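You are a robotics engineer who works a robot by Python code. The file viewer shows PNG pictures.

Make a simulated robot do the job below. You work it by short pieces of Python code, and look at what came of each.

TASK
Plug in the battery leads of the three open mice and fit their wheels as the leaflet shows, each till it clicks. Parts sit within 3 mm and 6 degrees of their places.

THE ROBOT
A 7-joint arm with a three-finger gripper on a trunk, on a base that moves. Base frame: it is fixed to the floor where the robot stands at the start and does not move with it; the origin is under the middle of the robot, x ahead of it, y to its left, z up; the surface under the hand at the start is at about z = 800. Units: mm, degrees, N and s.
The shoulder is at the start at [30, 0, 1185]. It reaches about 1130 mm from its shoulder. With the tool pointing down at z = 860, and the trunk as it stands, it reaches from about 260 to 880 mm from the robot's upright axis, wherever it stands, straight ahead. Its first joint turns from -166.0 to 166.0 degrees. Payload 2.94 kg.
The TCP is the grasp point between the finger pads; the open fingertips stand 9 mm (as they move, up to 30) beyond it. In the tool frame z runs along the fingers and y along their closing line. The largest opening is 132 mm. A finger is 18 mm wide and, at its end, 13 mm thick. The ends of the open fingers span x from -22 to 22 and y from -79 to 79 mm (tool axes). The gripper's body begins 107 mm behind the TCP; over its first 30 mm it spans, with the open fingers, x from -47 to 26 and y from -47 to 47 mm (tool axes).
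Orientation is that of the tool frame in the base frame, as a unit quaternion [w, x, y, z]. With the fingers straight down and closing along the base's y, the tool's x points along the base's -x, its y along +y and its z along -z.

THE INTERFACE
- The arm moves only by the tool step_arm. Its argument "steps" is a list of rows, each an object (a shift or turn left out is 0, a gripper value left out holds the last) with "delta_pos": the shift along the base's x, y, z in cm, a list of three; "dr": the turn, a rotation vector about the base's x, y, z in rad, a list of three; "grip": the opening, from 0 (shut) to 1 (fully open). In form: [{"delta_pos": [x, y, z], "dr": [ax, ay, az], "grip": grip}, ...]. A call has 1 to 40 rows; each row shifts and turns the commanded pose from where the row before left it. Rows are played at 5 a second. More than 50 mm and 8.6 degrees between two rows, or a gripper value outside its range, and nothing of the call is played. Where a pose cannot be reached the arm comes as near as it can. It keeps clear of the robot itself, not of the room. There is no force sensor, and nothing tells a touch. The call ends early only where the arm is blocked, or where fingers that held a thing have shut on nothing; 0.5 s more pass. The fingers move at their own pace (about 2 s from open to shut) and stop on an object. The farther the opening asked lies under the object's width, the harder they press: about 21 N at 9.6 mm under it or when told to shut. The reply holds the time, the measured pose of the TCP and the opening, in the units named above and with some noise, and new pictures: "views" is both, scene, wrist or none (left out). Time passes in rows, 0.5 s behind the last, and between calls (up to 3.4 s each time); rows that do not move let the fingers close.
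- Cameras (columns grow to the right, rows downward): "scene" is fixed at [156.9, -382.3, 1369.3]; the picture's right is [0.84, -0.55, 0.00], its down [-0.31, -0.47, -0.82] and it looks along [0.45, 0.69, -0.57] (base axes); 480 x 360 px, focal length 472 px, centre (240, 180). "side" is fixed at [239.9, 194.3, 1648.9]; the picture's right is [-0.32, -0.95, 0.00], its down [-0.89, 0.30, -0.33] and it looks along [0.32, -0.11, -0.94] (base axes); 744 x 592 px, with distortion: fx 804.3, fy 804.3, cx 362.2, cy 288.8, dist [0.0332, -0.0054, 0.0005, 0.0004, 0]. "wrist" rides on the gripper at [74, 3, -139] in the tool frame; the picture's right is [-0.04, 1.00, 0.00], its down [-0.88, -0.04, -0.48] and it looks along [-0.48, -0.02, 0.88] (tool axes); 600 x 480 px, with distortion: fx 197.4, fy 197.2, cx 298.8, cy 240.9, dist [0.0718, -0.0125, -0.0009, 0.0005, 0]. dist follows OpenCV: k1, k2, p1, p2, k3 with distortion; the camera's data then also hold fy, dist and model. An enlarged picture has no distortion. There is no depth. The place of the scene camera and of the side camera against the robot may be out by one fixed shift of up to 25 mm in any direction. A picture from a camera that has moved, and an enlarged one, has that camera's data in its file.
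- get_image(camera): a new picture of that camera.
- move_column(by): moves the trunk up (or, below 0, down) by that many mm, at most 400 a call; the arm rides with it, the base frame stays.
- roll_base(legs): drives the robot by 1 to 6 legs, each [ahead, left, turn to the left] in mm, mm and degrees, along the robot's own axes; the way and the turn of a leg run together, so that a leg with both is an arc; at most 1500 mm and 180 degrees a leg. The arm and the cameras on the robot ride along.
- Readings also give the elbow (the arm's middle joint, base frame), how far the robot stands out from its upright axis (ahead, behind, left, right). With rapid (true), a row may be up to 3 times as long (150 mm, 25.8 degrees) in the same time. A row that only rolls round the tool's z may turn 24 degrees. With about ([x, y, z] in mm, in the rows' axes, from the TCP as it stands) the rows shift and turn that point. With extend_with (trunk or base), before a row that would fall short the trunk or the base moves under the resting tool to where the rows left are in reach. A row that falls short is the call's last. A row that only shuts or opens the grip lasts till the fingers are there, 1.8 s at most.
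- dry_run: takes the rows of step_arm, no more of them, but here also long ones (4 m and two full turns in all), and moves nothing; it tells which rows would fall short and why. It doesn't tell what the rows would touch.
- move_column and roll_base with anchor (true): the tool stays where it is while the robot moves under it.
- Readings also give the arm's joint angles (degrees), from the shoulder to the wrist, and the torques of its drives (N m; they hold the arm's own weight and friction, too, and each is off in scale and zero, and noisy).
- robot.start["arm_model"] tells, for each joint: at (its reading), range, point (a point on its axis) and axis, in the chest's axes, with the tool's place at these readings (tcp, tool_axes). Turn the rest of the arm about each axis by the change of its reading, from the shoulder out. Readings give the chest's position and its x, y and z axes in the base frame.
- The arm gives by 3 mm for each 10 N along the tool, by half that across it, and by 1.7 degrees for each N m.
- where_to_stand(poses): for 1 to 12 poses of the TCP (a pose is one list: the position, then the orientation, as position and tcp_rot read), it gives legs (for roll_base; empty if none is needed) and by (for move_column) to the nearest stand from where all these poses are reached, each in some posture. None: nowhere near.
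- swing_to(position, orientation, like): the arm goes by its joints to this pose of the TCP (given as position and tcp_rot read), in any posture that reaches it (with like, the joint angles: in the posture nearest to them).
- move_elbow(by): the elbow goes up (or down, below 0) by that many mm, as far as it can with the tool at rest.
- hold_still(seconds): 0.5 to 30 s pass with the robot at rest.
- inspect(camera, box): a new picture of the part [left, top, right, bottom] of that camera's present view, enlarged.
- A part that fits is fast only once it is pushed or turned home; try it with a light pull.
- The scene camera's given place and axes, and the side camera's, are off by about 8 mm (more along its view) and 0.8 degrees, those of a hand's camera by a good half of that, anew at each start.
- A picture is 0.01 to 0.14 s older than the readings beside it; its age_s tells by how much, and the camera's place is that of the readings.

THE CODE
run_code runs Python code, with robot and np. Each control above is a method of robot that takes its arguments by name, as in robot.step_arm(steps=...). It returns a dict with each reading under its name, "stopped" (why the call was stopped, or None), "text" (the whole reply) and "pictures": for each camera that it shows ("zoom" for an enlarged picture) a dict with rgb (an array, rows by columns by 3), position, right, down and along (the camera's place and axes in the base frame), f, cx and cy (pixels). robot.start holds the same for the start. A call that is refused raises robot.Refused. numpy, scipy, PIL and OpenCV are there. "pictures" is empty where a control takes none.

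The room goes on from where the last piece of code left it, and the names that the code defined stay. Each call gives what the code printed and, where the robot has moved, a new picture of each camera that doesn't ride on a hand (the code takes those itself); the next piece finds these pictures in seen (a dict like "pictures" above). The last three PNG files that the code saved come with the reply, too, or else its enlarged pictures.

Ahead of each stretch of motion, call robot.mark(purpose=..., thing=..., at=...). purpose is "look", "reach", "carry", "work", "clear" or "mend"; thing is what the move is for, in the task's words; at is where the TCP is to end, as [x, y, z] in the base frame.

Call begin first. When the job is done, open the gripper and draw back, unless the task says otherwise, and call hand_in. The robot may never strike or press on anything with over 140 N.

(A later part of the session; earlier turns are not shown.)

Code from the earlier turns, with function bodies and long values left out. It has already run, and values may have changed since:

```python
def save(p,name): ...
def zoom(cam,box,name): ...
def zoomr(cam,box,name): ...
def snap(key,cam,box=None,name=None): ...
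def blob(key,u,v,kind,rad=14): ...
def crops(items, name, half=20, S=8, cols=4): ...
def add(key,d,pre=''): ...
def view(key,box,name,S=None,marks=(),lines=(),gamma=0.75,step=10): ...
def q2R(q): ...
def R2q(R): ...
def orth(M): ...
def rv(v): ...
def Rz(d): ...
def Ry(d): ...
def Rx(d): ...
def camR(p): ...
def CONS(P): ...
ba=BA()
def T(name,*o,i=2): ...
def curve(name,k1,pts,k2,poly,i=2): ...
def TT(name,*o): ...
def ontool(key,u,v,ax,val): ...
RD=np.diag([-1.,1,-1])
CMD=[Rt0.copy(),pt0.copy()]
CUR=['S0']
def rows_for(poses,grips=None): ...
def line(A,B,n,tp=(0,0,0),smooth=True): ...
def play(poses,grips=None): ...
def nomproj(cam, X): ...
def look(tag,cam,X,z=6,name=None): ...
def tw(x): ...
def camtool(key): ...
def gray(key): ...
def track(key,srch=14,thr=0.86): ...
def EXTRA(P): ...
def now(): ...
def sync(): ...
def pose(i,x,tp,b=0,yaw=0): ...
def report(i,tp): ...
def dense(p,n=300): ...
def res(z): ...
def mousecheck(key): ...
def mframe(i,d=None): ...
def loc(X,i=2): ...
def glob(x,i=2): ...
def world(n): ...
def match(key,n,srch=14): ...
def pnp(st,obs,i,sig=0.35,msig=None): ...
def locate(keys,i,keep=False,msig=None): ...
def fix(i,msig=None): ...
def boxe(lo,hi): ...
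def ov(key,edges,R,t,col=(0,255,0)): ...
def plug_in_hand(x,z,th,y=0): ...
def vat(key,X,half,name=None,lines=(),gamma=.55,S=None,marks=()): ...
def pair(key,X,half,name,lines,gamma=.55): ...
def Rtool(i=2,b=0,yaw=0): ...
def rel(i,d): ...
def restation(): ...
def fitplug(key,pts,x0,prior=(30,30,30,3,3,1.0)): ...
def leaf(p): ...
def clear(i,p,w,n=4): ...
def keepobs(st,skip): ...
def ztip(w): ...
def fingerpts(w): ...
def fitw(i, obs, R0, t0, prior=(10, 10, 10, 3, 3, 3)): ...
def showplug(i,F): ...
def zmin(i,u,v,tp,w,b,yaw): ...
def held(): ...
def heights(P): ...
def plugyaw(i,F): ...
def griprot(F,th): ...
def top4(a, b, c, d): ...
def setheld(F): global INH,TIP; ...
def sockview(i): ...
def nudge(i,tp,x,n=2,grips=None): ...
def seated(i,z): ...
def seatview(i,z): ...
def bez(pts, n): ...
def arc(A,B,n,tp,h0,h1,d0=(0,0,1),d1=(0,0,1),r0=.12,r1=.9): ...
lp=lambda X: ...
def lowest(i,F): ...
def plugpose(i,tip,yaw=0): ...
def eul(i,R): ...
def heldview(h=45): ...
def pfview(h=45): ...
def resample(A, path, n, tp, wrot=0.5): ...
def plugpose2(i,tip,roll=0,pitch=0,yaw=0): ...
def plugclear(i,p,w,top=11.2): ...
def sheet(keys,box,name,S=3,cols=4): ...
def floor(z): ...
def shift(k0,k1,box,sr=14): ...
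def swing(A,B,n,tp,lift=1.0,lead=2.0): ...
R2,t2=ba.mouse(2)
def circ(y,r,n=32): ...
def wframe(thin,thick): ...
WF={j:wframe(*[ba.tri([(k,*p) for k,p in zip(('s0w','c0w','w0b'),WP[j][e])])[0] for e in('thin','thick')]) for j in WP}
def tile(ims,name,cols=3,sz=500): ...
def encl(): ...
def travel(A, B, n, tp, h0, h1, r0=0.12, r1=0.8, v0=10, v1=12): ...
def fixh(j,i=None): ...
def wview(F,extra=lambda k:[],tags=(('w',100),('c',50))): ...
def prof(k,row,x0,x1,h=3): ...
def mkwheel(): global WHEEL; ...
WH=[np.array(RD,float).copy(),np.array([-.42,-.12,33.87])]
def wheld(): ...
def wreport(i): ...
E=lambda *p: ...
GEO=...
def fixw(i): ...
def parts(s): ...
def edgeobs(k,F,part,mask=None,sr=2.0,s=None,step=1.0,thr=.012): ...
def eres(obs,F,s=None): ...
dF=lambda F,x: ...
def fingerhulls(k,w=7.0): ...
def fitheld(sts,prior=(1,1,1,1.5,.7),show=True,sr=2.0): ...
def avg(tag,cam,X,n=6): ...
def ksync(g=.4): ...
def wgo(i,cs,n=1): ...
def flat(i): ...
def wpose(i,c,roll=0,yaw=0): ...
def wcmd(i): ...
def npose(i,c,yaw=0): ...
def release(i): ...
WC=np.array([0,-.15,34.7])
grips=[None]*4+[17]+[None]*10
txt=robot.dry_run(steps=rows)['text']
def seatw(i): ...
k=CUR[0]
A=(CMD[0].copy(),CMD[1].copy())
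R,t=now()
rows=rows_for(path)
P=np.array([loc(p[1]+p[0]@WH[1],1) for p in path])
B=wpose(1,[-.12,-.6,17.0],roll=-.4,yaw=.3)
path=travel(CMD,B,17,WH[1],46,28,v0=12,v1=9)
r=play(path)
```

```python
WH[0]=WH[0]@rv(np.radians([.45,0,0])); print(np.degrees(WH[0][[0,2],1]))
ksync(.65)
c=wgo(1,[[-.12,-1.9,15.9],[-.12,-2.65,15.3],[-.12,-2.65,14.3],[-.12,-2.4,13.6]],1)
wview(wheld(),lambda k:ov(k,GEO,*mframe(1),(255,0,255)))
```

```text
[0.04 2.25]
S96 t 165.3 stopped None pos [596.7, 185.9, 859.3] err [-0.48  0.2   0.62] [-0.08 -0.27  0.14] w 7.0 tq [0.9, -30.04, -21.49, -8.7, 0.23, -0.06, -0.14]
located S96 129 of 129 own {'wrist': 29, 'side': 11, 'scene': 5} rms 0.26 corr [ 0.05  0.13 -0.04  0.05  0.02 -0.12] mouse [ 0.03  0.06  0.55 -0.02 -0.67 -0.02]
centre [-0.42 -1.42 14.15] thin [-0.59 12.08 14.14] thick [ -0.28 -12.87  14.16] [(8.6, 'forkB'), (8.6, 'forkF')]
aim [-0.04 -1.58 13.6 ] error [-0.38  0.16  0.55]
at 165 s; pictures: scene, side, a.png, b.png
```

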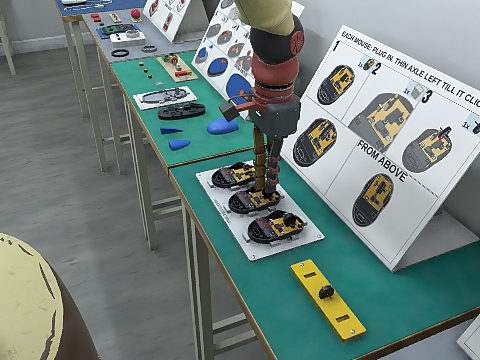

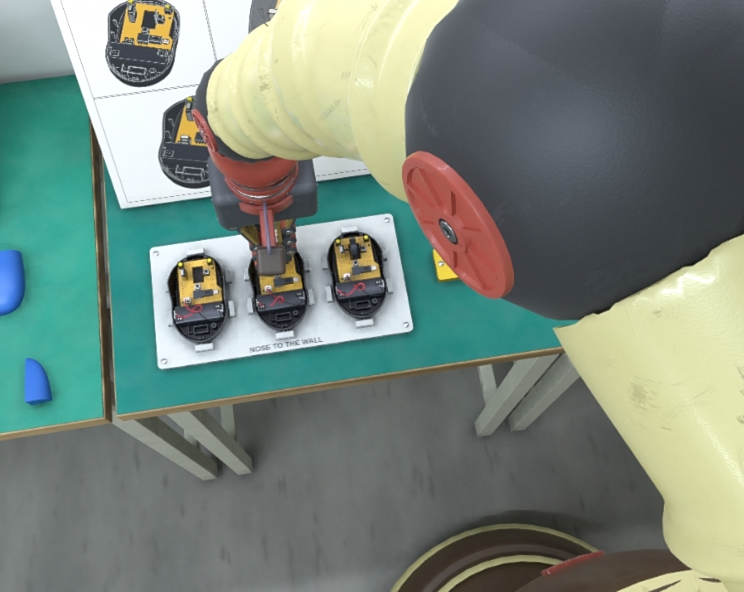

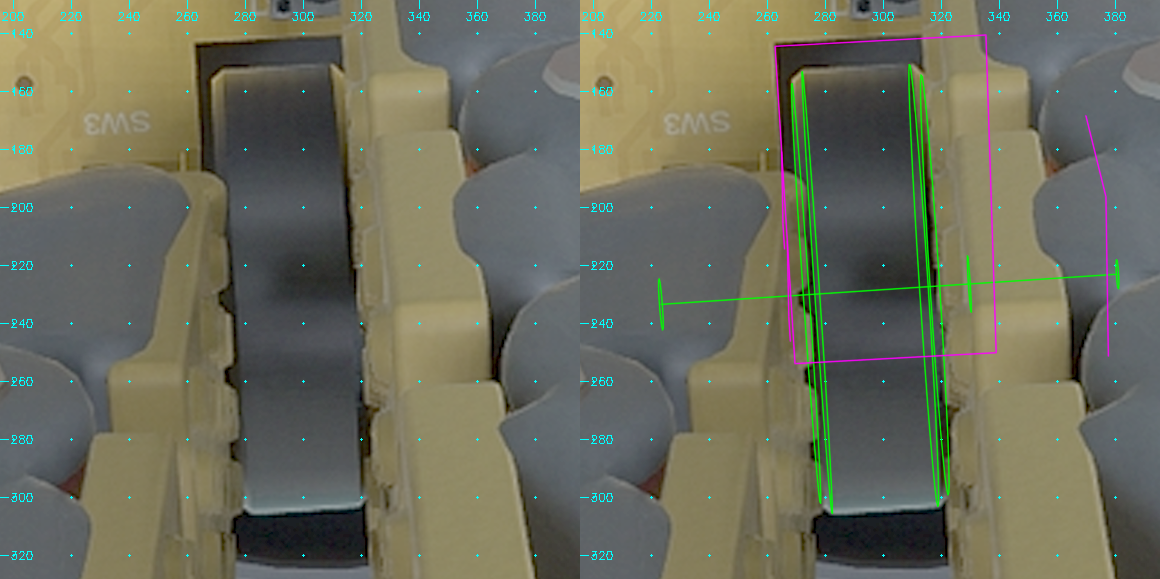

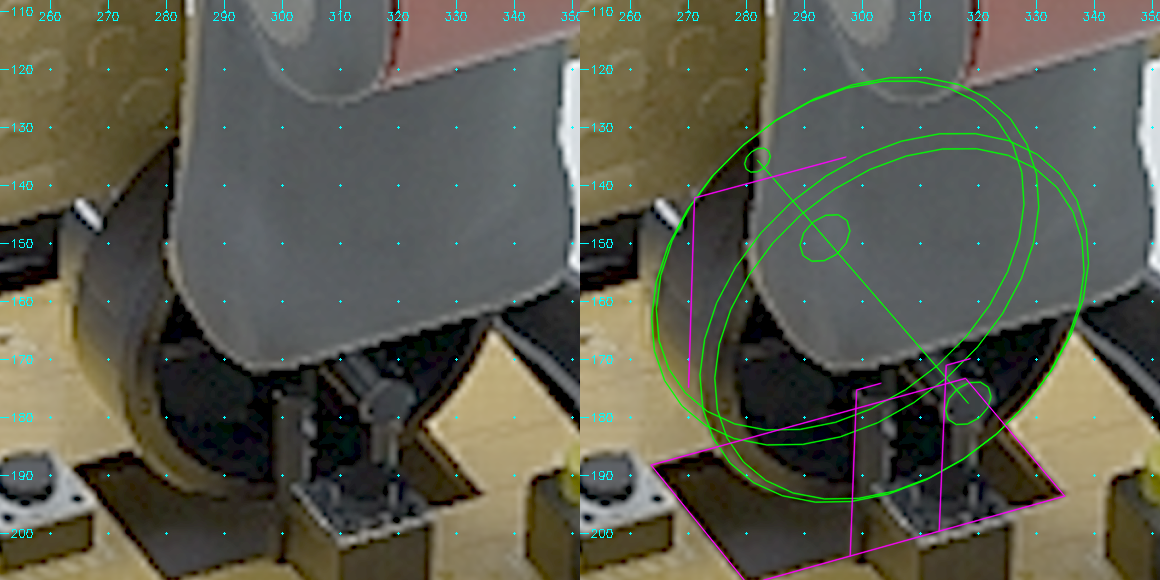

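```python
ksync([.5,.3,.3])
c=wgo(1,[[-.12,-2.35,14.3],[-.12,-2.45,13.1],[-.12,-2.3,10.8]],1)
wview(wheld(),lambda k:ov(k,GEO,*mframe(1),(255,0,255)))
```

```text
S97 t 166.1 stopped None pos [599.4, 184.3, 856.3] err [ 2.43 -0.71  0.42] [-0.06 -0.03 -0.03] w 7.0 tq [0.59, -29.84, -21.94, -8.3, 0.06, -0.04, 0.04]
located S97 125 of 125 own {'wrist': 26, 'side': 11, 'scene': 6} rms 0.27 corr [-0.03 -0.02  0.05 -1.21  0.36  0.69] mouse [ 0.08  0.06  0.35  0.65 -0.79 -0.03]
centre [ 0.5  -2.26 11.96] thin [ 0.45 11.24 11.92] thick [  0.55 -13.71  11.99] [(6.7, 'enc'), (7.0, 'forkB')]
aim [-0.78 -2.08 10.8 ] error [ 1.28 -0.19  1.16]
at 166 s; pictures: scene, side, a.png, b.png
```

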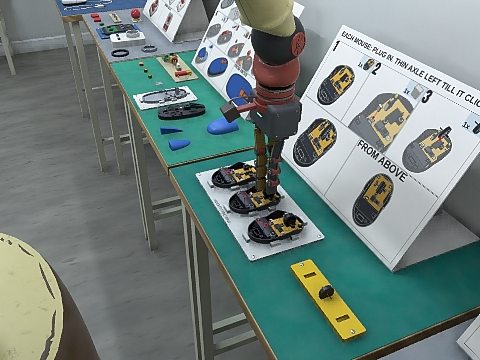

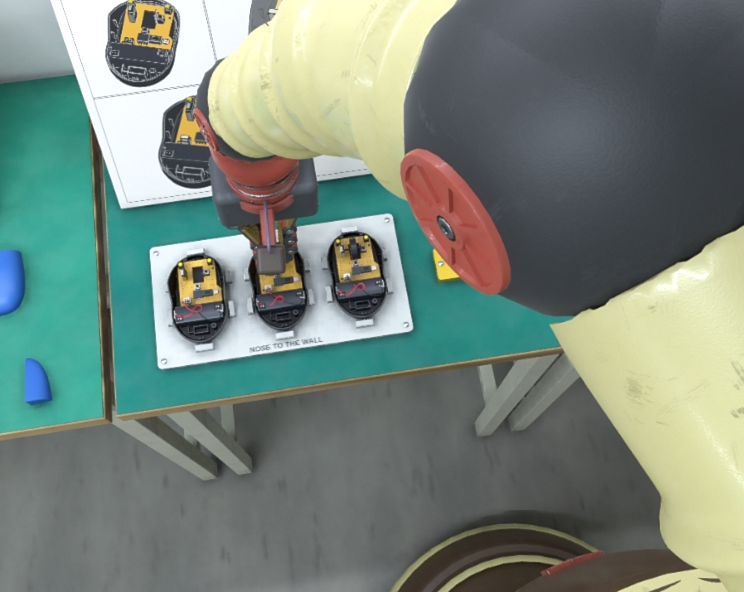

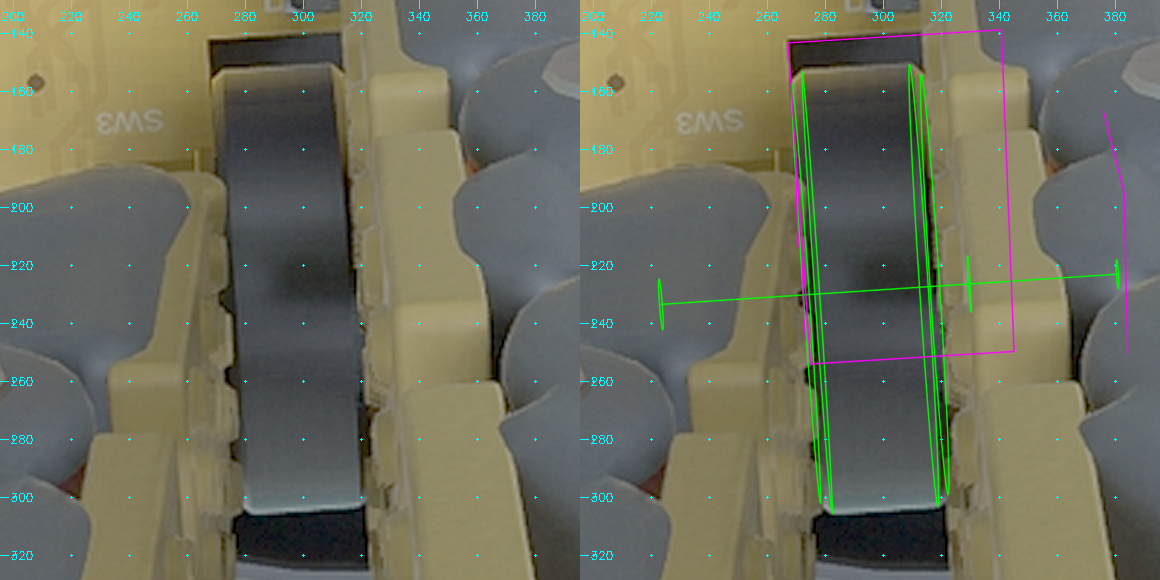

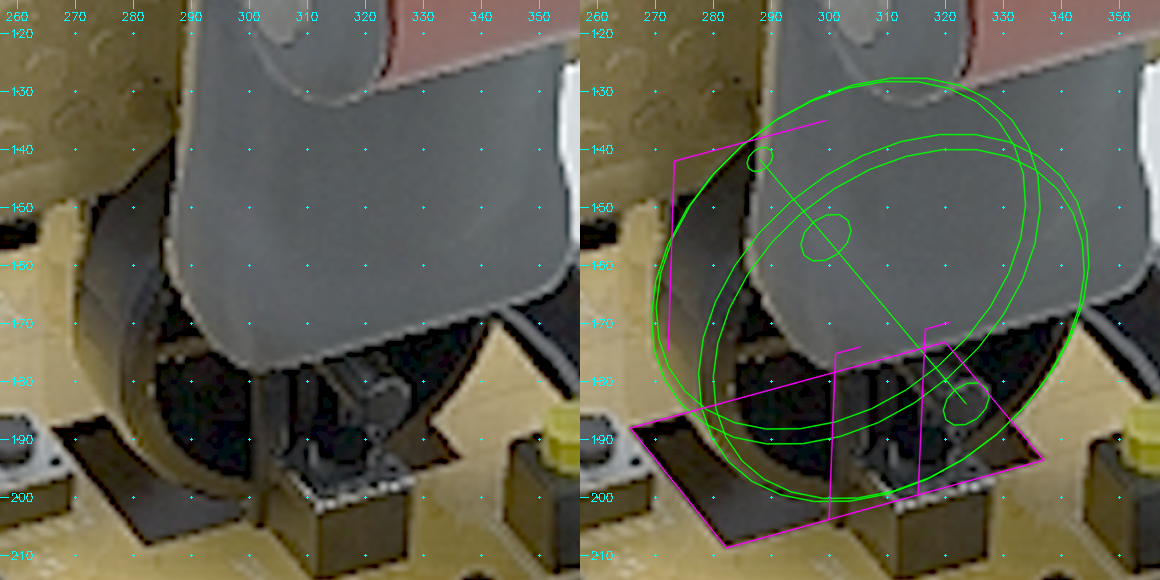

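```python
ksync([.45,.3,.3])
c=wgo(1,[[-.15,-2.2,9.9],[-.1,-2.25,8.5]],1)
wview(wheld(),lambda k:ov(k,GEO,*mframe(1),(255,0,255)))
```

```text
S98 t 166.9 stopped None pos [597.9, 182.6, 853.4] err [ 0.29 -2.13 -0.18] [-0.05  0.09  0.16] w 7.0 tq [-0.45, -30.81, -21.75, -8.72, 0.05, -0.25, -0.02]
located S98 123 of 124 own {'wrist': 25, 'side': 11, 'scene': 4} rms 0.28 corr [ 0.   -0.08  0.02  0.04  1.41  0.22] mouse [ 0.06  0.04 -1.02  0.79 -0.53 -0.02]
centre [ 0.25 -2.46  8.57] thin [-0.12 11.04  8.55] thick [  0.56 -13.9    8.6 ] [(3.3, 'enc'), (3.6, 'forkB')]
aim [-0.19 -1.79  8.5 ] error [ 0.44 -0.67  0.07]
at 167 s; pictures: scene, side, a.png, b.png
```

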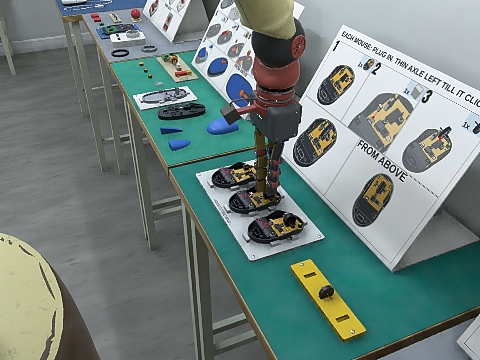

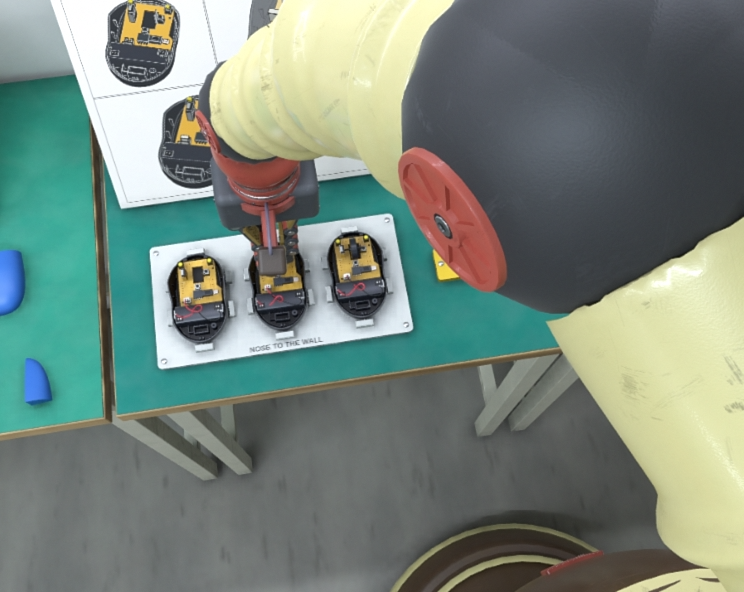

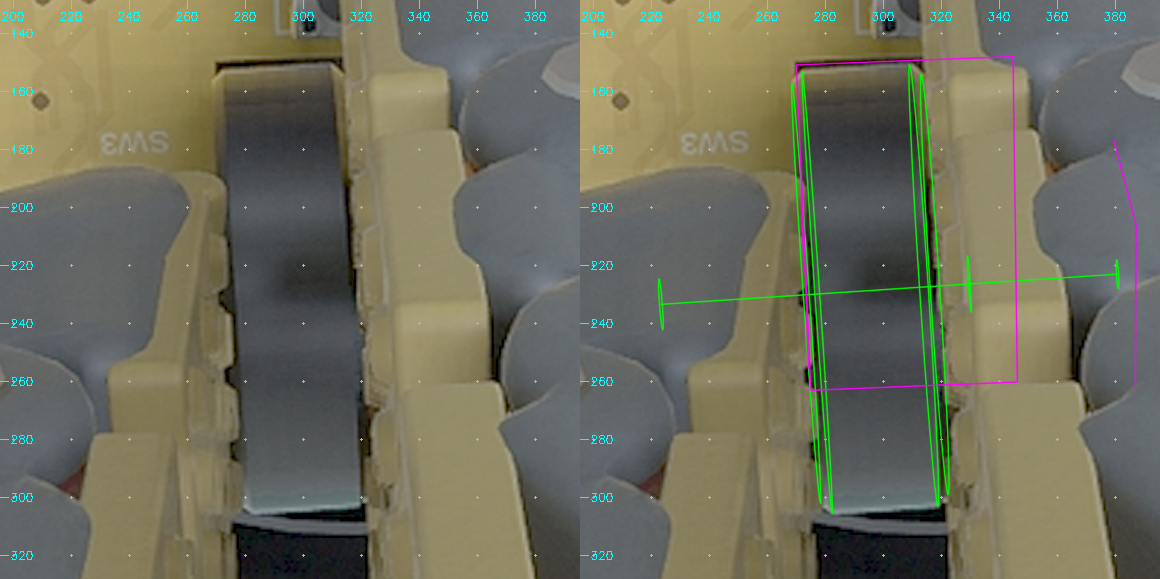

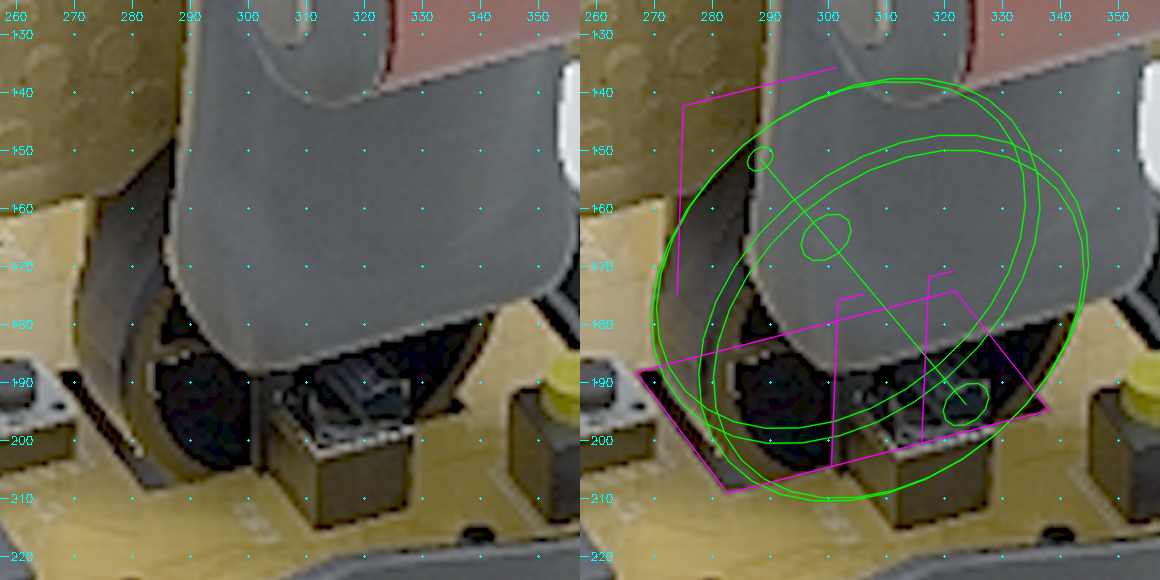

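```python
def wgo(i,cs,n=1,yaw=0):
    path=[]; A=(CMD[0].copy(),CMD[1].copy())
    for c in cs:
        B=wpose(i,c,yaw=yaw); path+=line(A,B,n,WH[1]); A=B
    r=play(path); fixw(i); c=loc(wheld()[1],i); print('aim',wcmd(i),'error',c-wcmd(i)); return c
ksync(.45)
robot.mark(purpose='work',thing='wheel of the middle mouse: thin axle left till it clicks',at=npose(1,[0.5,2.5,8.45])[1].tolist())
c=wgo(1,[[.1,-1.5,8.45],[.1,-.4,8.45],[.1,.9,8.45]],1,yaw=.8)
wview(wheld(),lambda k:ov(k,GEO,*mframe(1),(255,0,255)))
```

```text
S99 t 167.7 stopped None pos [598.8, 186.2, 854.4] err [ 0.42 -1.13  0.87] [-0.17 -0.   -0.07] w 7.0 tq [0.31, -30.47, -22.22, -8.54, -0.01, 0.02, -0.04]
located S99 120 of 120 own {'wrist': 21, 'side': 11, 'scene': 6} rms 0.24 corr [-0.04  0.04  0.08 -0.88  0.33 -0.25] mouse [ 0.05 -0.02  0.    0.69  0.4  -0.03]
centre [-0.11 -1.56  9.09] thin [-0.06 11.94  9.02] thick [ -0.15 -13.01   9.14] [(3.5, 'forkB'), (3.5, 'forkF')]
aim [ 0.2  -0.57  8.45] error [-0.32 -0.98  0.64]
at 168 s; pictures: scene, side, a.png, b.png
```

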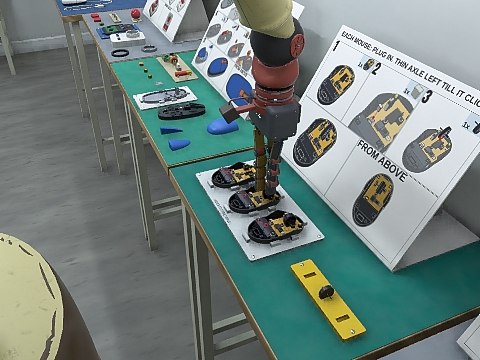

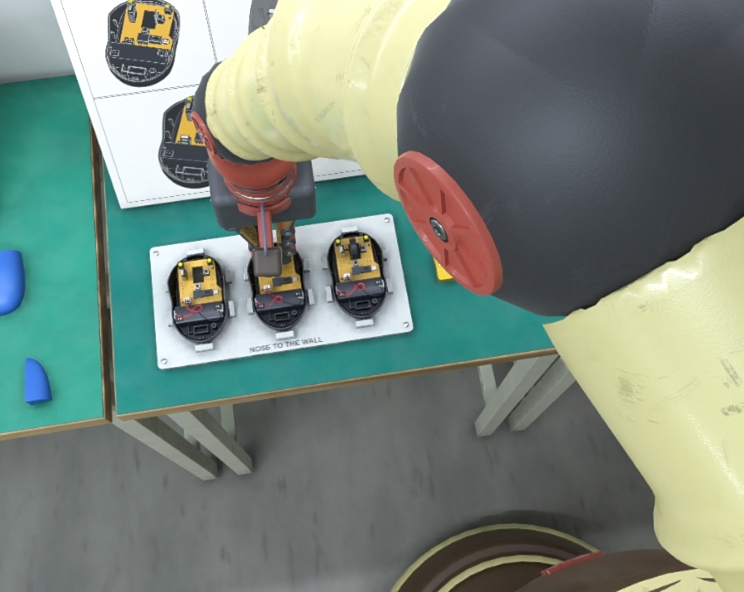

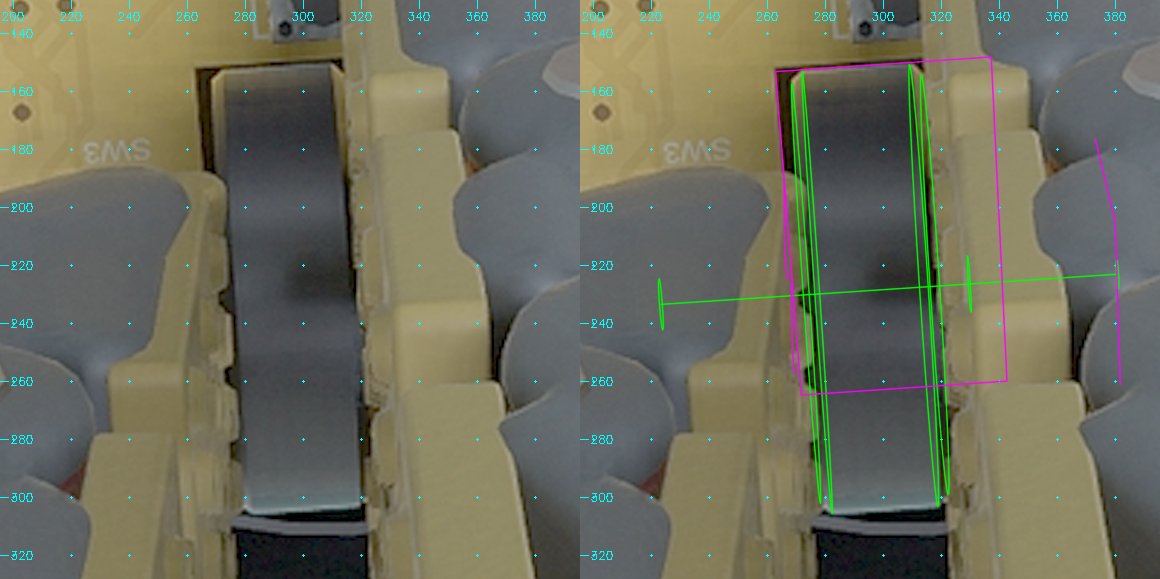

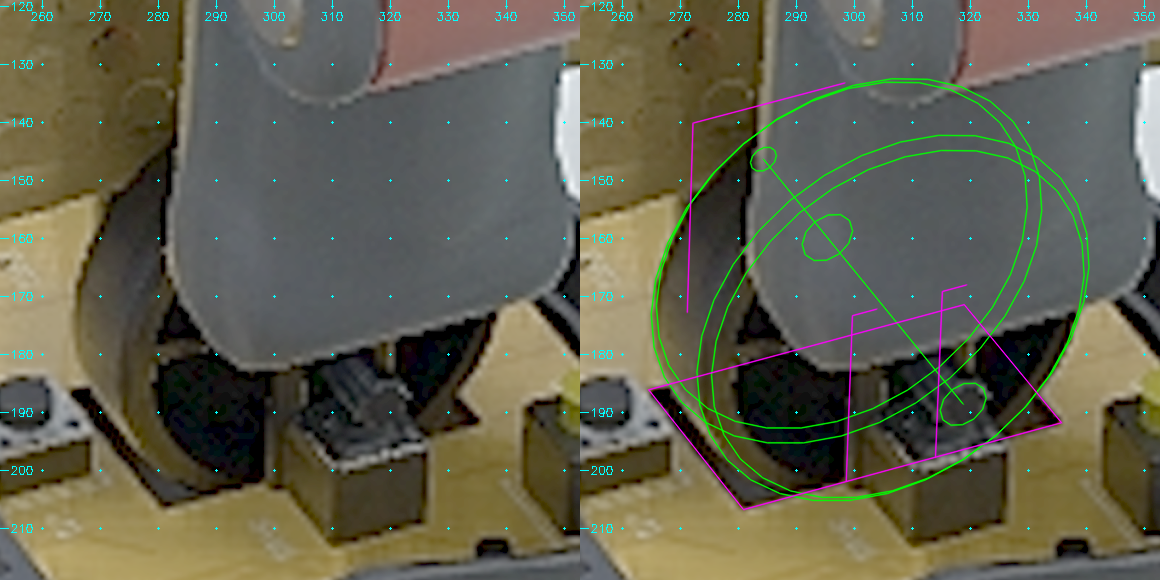

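```python
ksync(.5); v=wcmd(1)[1]; print(v)
c=wgo(1,[[-.05,v-.1,8.3],[-.05,v+.5,8.3],[-.05,v+1.4,8.35]],1,yaw=.6)
wview(wheld(),lambda k:ov(k,GEO,*mframe(1),(255,0,255)))
```

```text
-1.0686051706097475
S100 t 168.5 stopped None pos [598.9, 187.6, 854.0] err [ 0.61 -0.65  0.57] [ 0.26 -0.28 -0.21] w 7.0 tq [0.25, -30.6, -21.9, -8.42, 0.27, 0.08, 0.0]
located S100 121 of 121 own {'wrist': 24, 'side': 11, 'scene': 4} rms 0.26 corr [-0.08  0.08 -0.1  -0.68  0.45 -0.79] mouse [ 0.06  0.02  0.12  0.77  0.66 -0.06]
centre [-0.07 -0.07  8.21] thin [-0.11 13.43  8.24] thick [ -0.03 -11.52   8.18] [(1.8, 'enc'), (2.5, 'forkB')]
aim [-0.13  0.01  8.35] error [ 0.06 -0.08 -0.14]
at 169 s; pictures: scene, side, a.png, b.png
```

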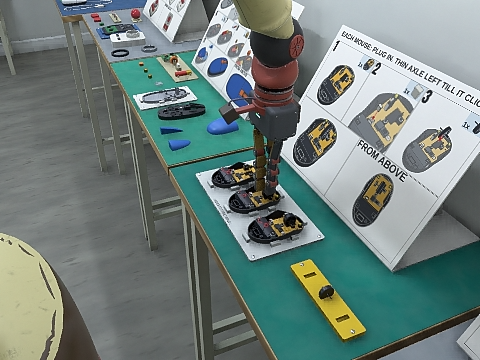

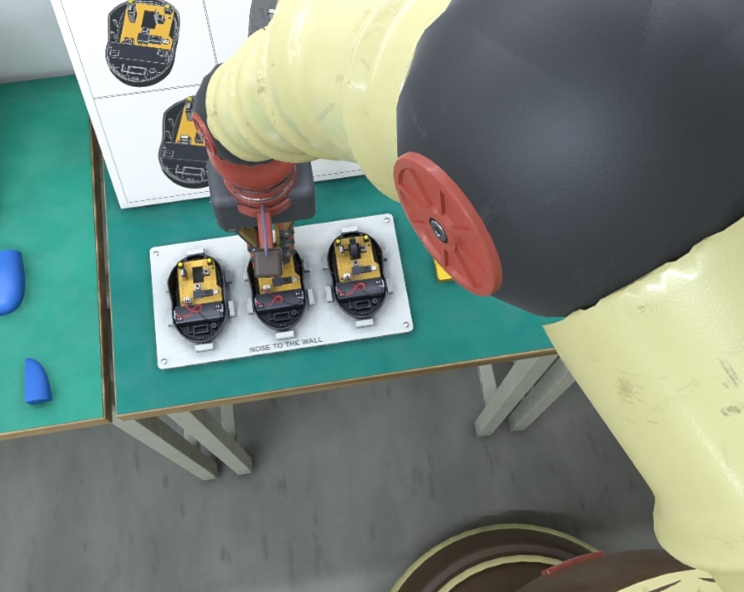

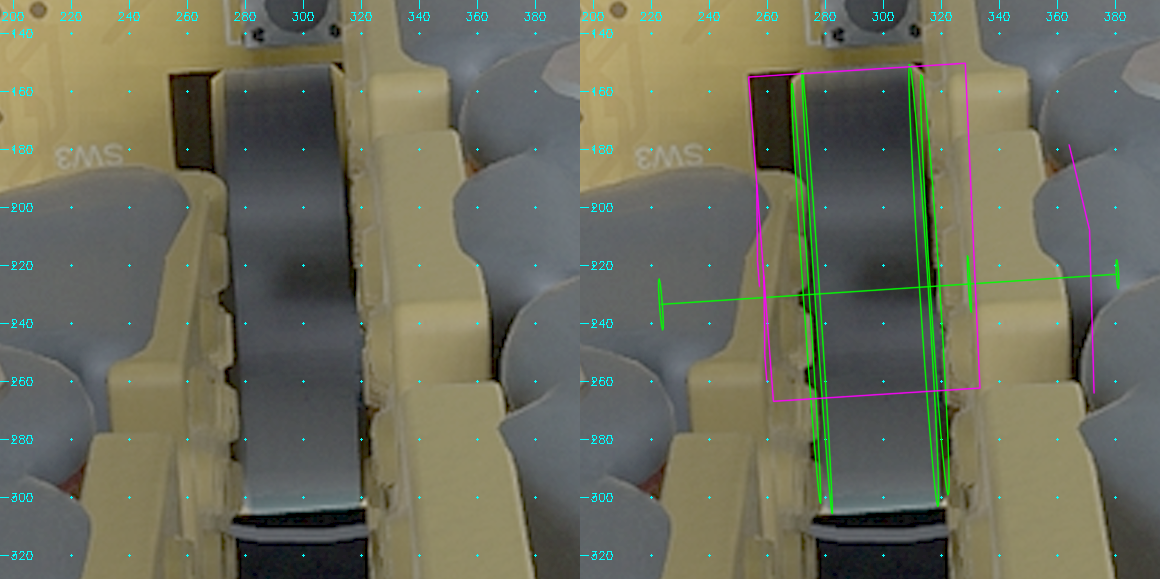

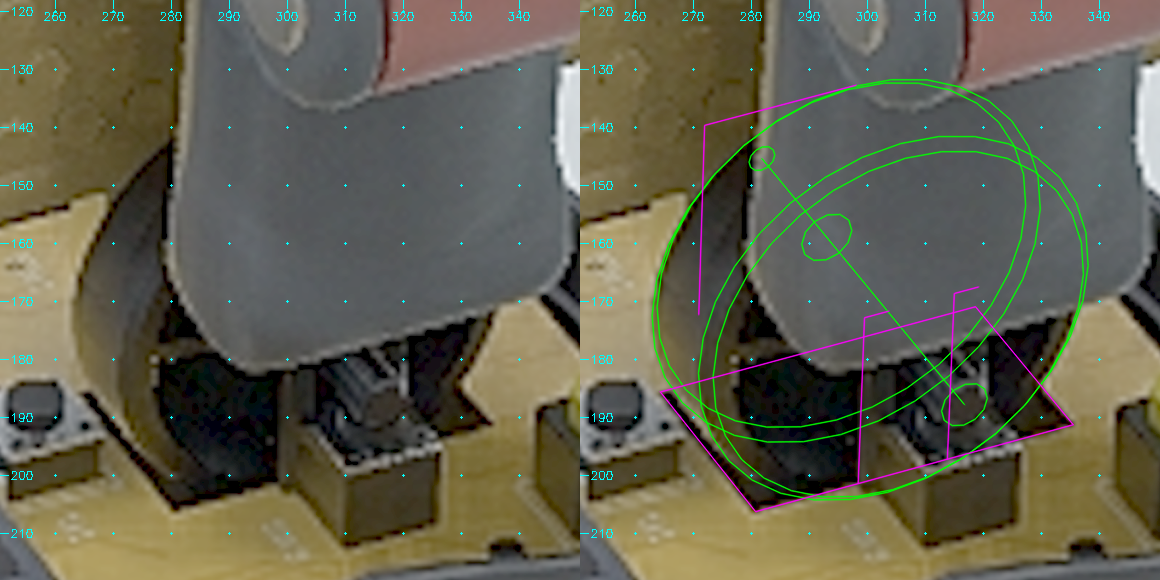

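```python
ksync(.3)
B=wpose(1,[-.15,4.0,8.3],yaw=2.3); r=play(line(CMD,B,4,WH[1])); fixw(1); print('aim',wcmd(1))
W1=[WH[0].copy(),WH[1].copy()]; fitheld([CUR[0]]); wreport(1)
```

```text
S101 t 169.6 stopped None pos [598.2, 191.1, 854.6] err [-0.75 -1.07  1.22] [-0.52  0.08 -0.07] w 7.0 tq [-2.67, -30.72, -21.67, -8.96, 1.22, -0.44, 0.0]
located S101 123 of 123 own {'wrist': 23, 'side': 11, 'scene': 5} rms 0.3 corr [ 0.06 -0.02 -0.05  0.29 -0.29 -0.67] mouse [-0.5   0.01  3.41  0.55 -0.    0.51]
centre [-0.03  1.18  8.35] thin [ 0.23 14.68  8.36] thick [ -0.25 -10.27   8.35] [(1.6, 'enc'), (2.5, 'forkB')]
aim [0.29 2.93 8.3 ]
in hand [-0.5  -0.43 34.7 ] axis (deg) [0.28 2.45] median res 0.25 298
centre [0.04 1.21 8.22] thin [ 0.24 14.71  8.18] thick [ -0.14 -10.24   8.25] [(1.6, 'enc'), (2.5, 'forkB')]
at 170 s; pictures: scene, side, a.png, b.png
```

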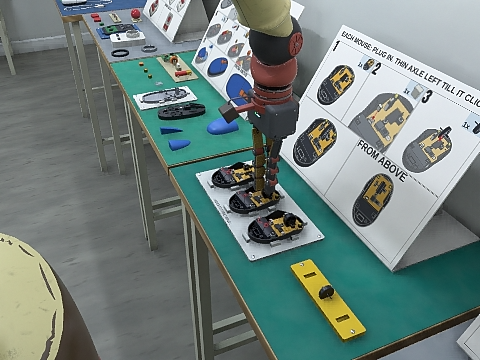

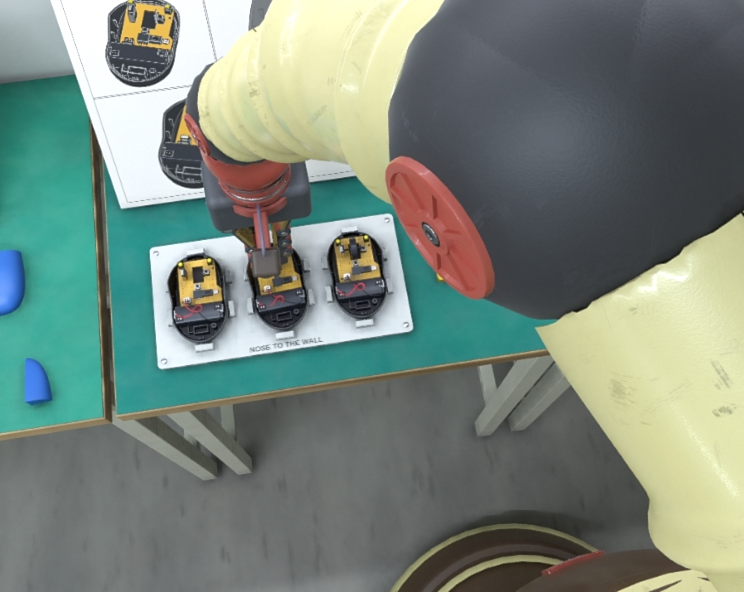

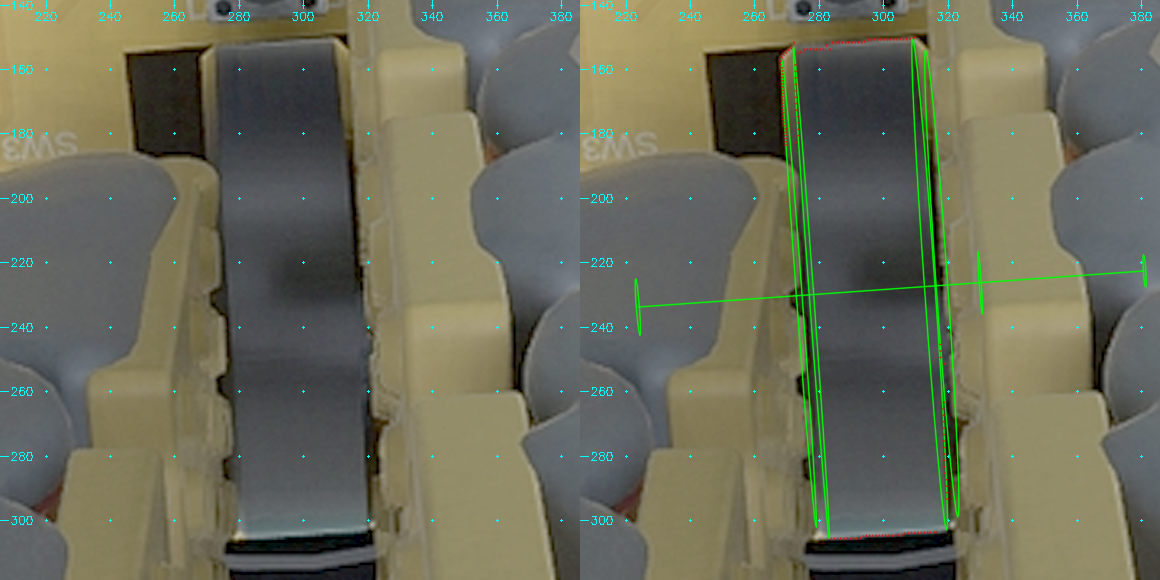

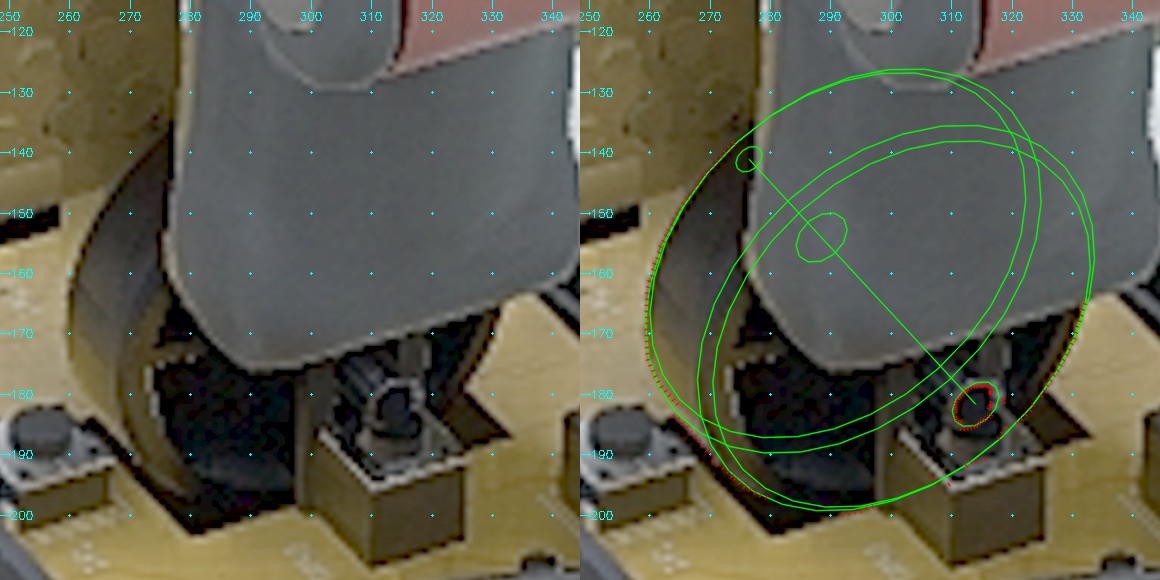

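```python
WH[:]=[W1[0].copy(),W1[1].copy()]
B=npose(1,[0.2,-.8,8.2]); robot.mark(purpose='work',thing='wheel of the middle mouse: light pull to check the fit',at=B[1].tolist())
r=play(line(CMD,B,4,WH[1])); fixw(1); fitheld([CUR[0]]); wreport(1); print(wcmd(1)); print(r['text'])
```

```text
S102 t 170.7 stopped None pos [598.2, 187.7, 854.2] err [0.61 0.88 0.92] [-0.04  0.21 -0.06] w 7.0 tq [0.63, -30.68, -21.15, -7.78, 0.11, 0.09, -0.02]
located S102 122 of 122 own {'wrist': 26, 'side': 13, 'scene': 4} rms 0.27 corr [ 0.12  0.02  0.02 -0.04  0.31 -0.75] mouse [ 0.09  0.09  0.02  0.44 -0.66  0.  ]
centre [-0.03  1.16  8.41] thin [-0.02 14.66  8.41] thick [ -0.04 -10.29   8.42] [(1.7, 'enc'), (2.6, 'forkB')]
in hand [-0.5  -0.42 34.73] axis (deg) [0.21 2.5 ] median res 0.27 291
centre [0.04 1.2  8.25] thin [ 0.01 14.7   8.18] thick [  0.06 -10.25   8.31] [(1.7, 'enc'), (2.6, 'forkB')]
[-0.17 -0.11  8.04]
t: 170.7
position: [598.2, 187.7, 854.2]
tcp_rot: [0.001, 0.084, 0.996, 0.019]
width: 7.0
joint angles: [-17.2, 27.9, 36.1, 82.3, 4.0, 32.5, 23.6]
joint torques: [0.63, -30.68, -21.15, -7.78, 0.11, 0.09, -0.02]
elbow: [338.0, 95.5, 1445.7]
joints allow a turn about the tool's z of: [140.0, -190.0]
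trunk travel left (down, up): [-248.0, 292.0]
robot x, y, heading: [3.4, 1.2, -0.1]
stands out: [658.0, 270.0, 279.0, 270.0]
chest position: [6.9, 3.6, 1186.2]
chest axes: [[1.0, 0.0001, -0.0053], [-0.0001, 1.0, -0.0025], [0.0053, 0.0025, 1.0]]
at 171 s; pictures: scene, side, a.png, b.png
```

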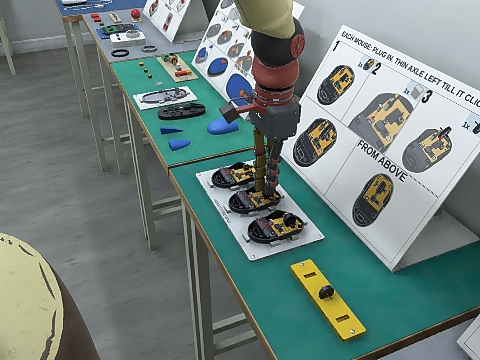

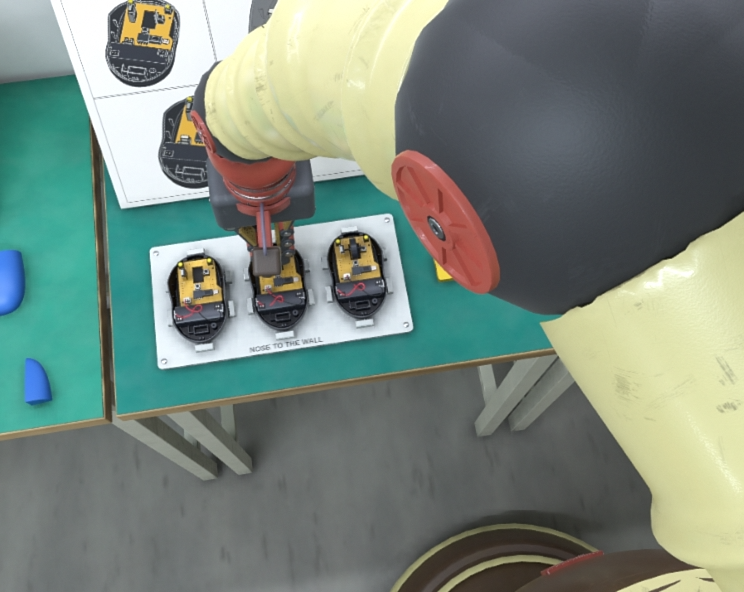

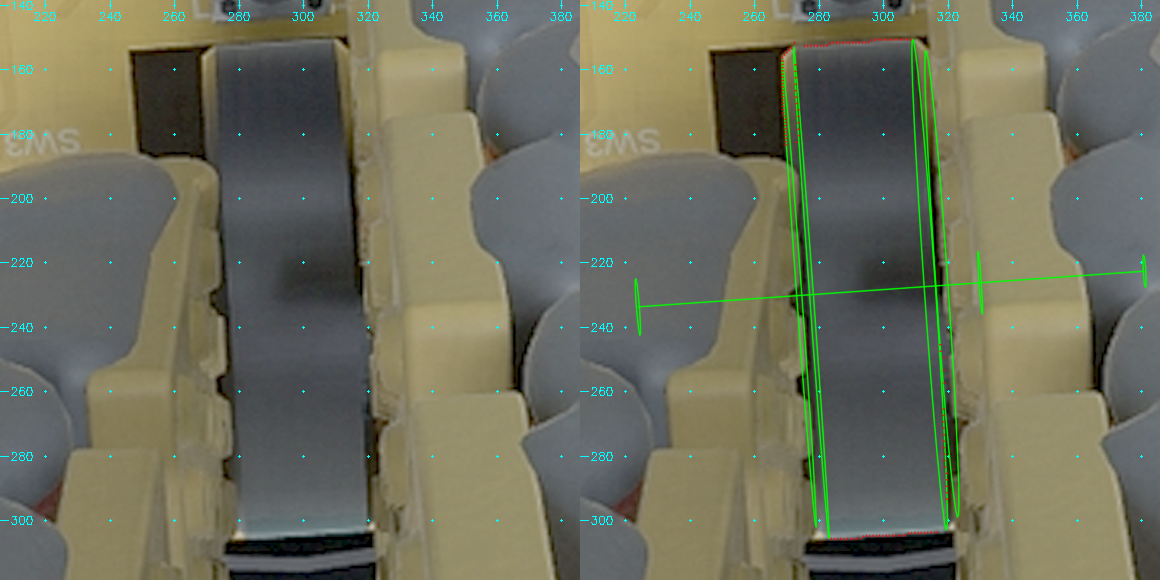

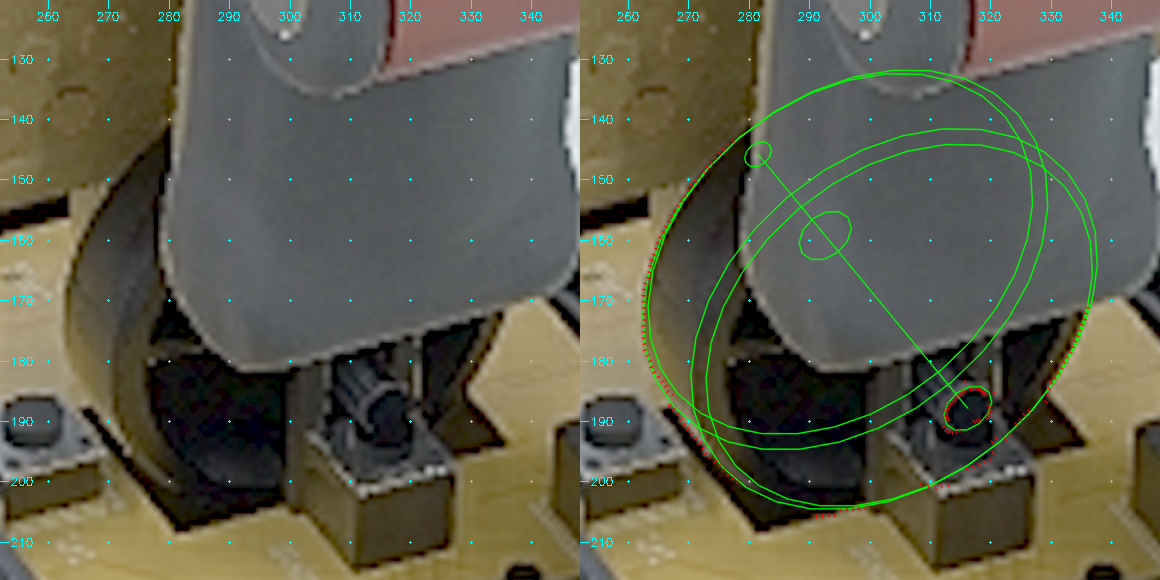

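```python
WH[:]=[W1[0].copy(),W1[1].copy()]
B=npose(1,[0.0,-2.0,8.2]); r=play(line(CMD,B,1,WH[1])); fixw(1); fitheld([CUR[0]],show=False); wreport(1); print(wcmd(1)); WH[:]=[W1[0].copy(),W1[1].copy()]
# reach tests for the reversed wheel (nothing moves)
Rn=ba.mouse(2)[0]@RD
for sgn in (1,-1):
    G=(Rz(sgn*90)@Rn,WF[1][1]+[0,0,80]); H=(Rz(180)@Rn,WF[1][1]+[0,0,34.6])
    print('flipped grasp',sgn,robot.dry_run(steps=rows_for([rel(1,[0,0,40]),G,(H[0],G[1]),H]))['text'][:300])
    T0=glob([0,0,8.45+34.6],0); print('flipped fit',sgn,robot.dry_run(steps=rows_for([rel(1,[0,0,40]),(Rn,G[1]),(Rz(sgn*90)@Rn,(G[1]+T0)/2+[0,0,20]),(H[0],T0+[0,0,30]),(H[0],T0),(Rz(4)@H[0],T0),(Rz(-3)@H[0],T0)]))['text'][:300])
```

```text
S103 t 171.5 stopped None pos [596.7, 186.7, 854.1] err [-0.49  1.03  0.82] [-0.04  0.21 -0.06] w 7.0 tq [0.44, -29.26, -21.6, -9.63, 0.08, 0.09, -0.09]
located S103 123 of 123 own {'wrist': 25, 'side': 11, 'scene': 6} rms 0.3 corr [ 0.14  0.05 -0.05  0.09 -0.22 -0.84] mouse [ 0.09  0.02  0.36 -0.57 -0.27 -0.09]
centre [-0.14 -1.13  8.27] thin [-0.03 12.37  8.27] thick [ -0.24 -12.58   8.28] [(2.7, 'forkB'), (2.7, 'forkF')]
in hand [-0.58 -0.38 34.55] axis (deg) [0.33 2.27] median res 0.35 284
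centre [ 0.01 -1.06  8.29] thin [ 0.05 12.44  8.28] thick [ -0.03 -12.51   8.3 ] [(2.7, 'forkB'), (2.7, 'forkF')]
[ 0.71 -1.85  8.22]
flipped grasp 1 every row is in reach
flipped fit 1 every row is in reach
flipped grasp -1 would fall short: row 3, 4 (row 3: joint 7 at its end (1 is at the shoulder); short by 2.0 mm and 6.0 degrees; the last pose is in reach with the trunk moved by 100.0 mm; with extend_with the robot looks for a place from which the rows are in reach)
flipped fit -1 would fall short: row 4, 5, 6, 7 (row 4: joint 7 at its end (1 is at the shoulder); short by 71.0 mm and 37.0 degrees; another posture of the arm reaches the last pose; with extend_with the robot looks for a place from which the rows are in reach)
at 171 s; pictures: scene, side, 925_zoom.png, 926_zoom.png, 927_zoom.png
```

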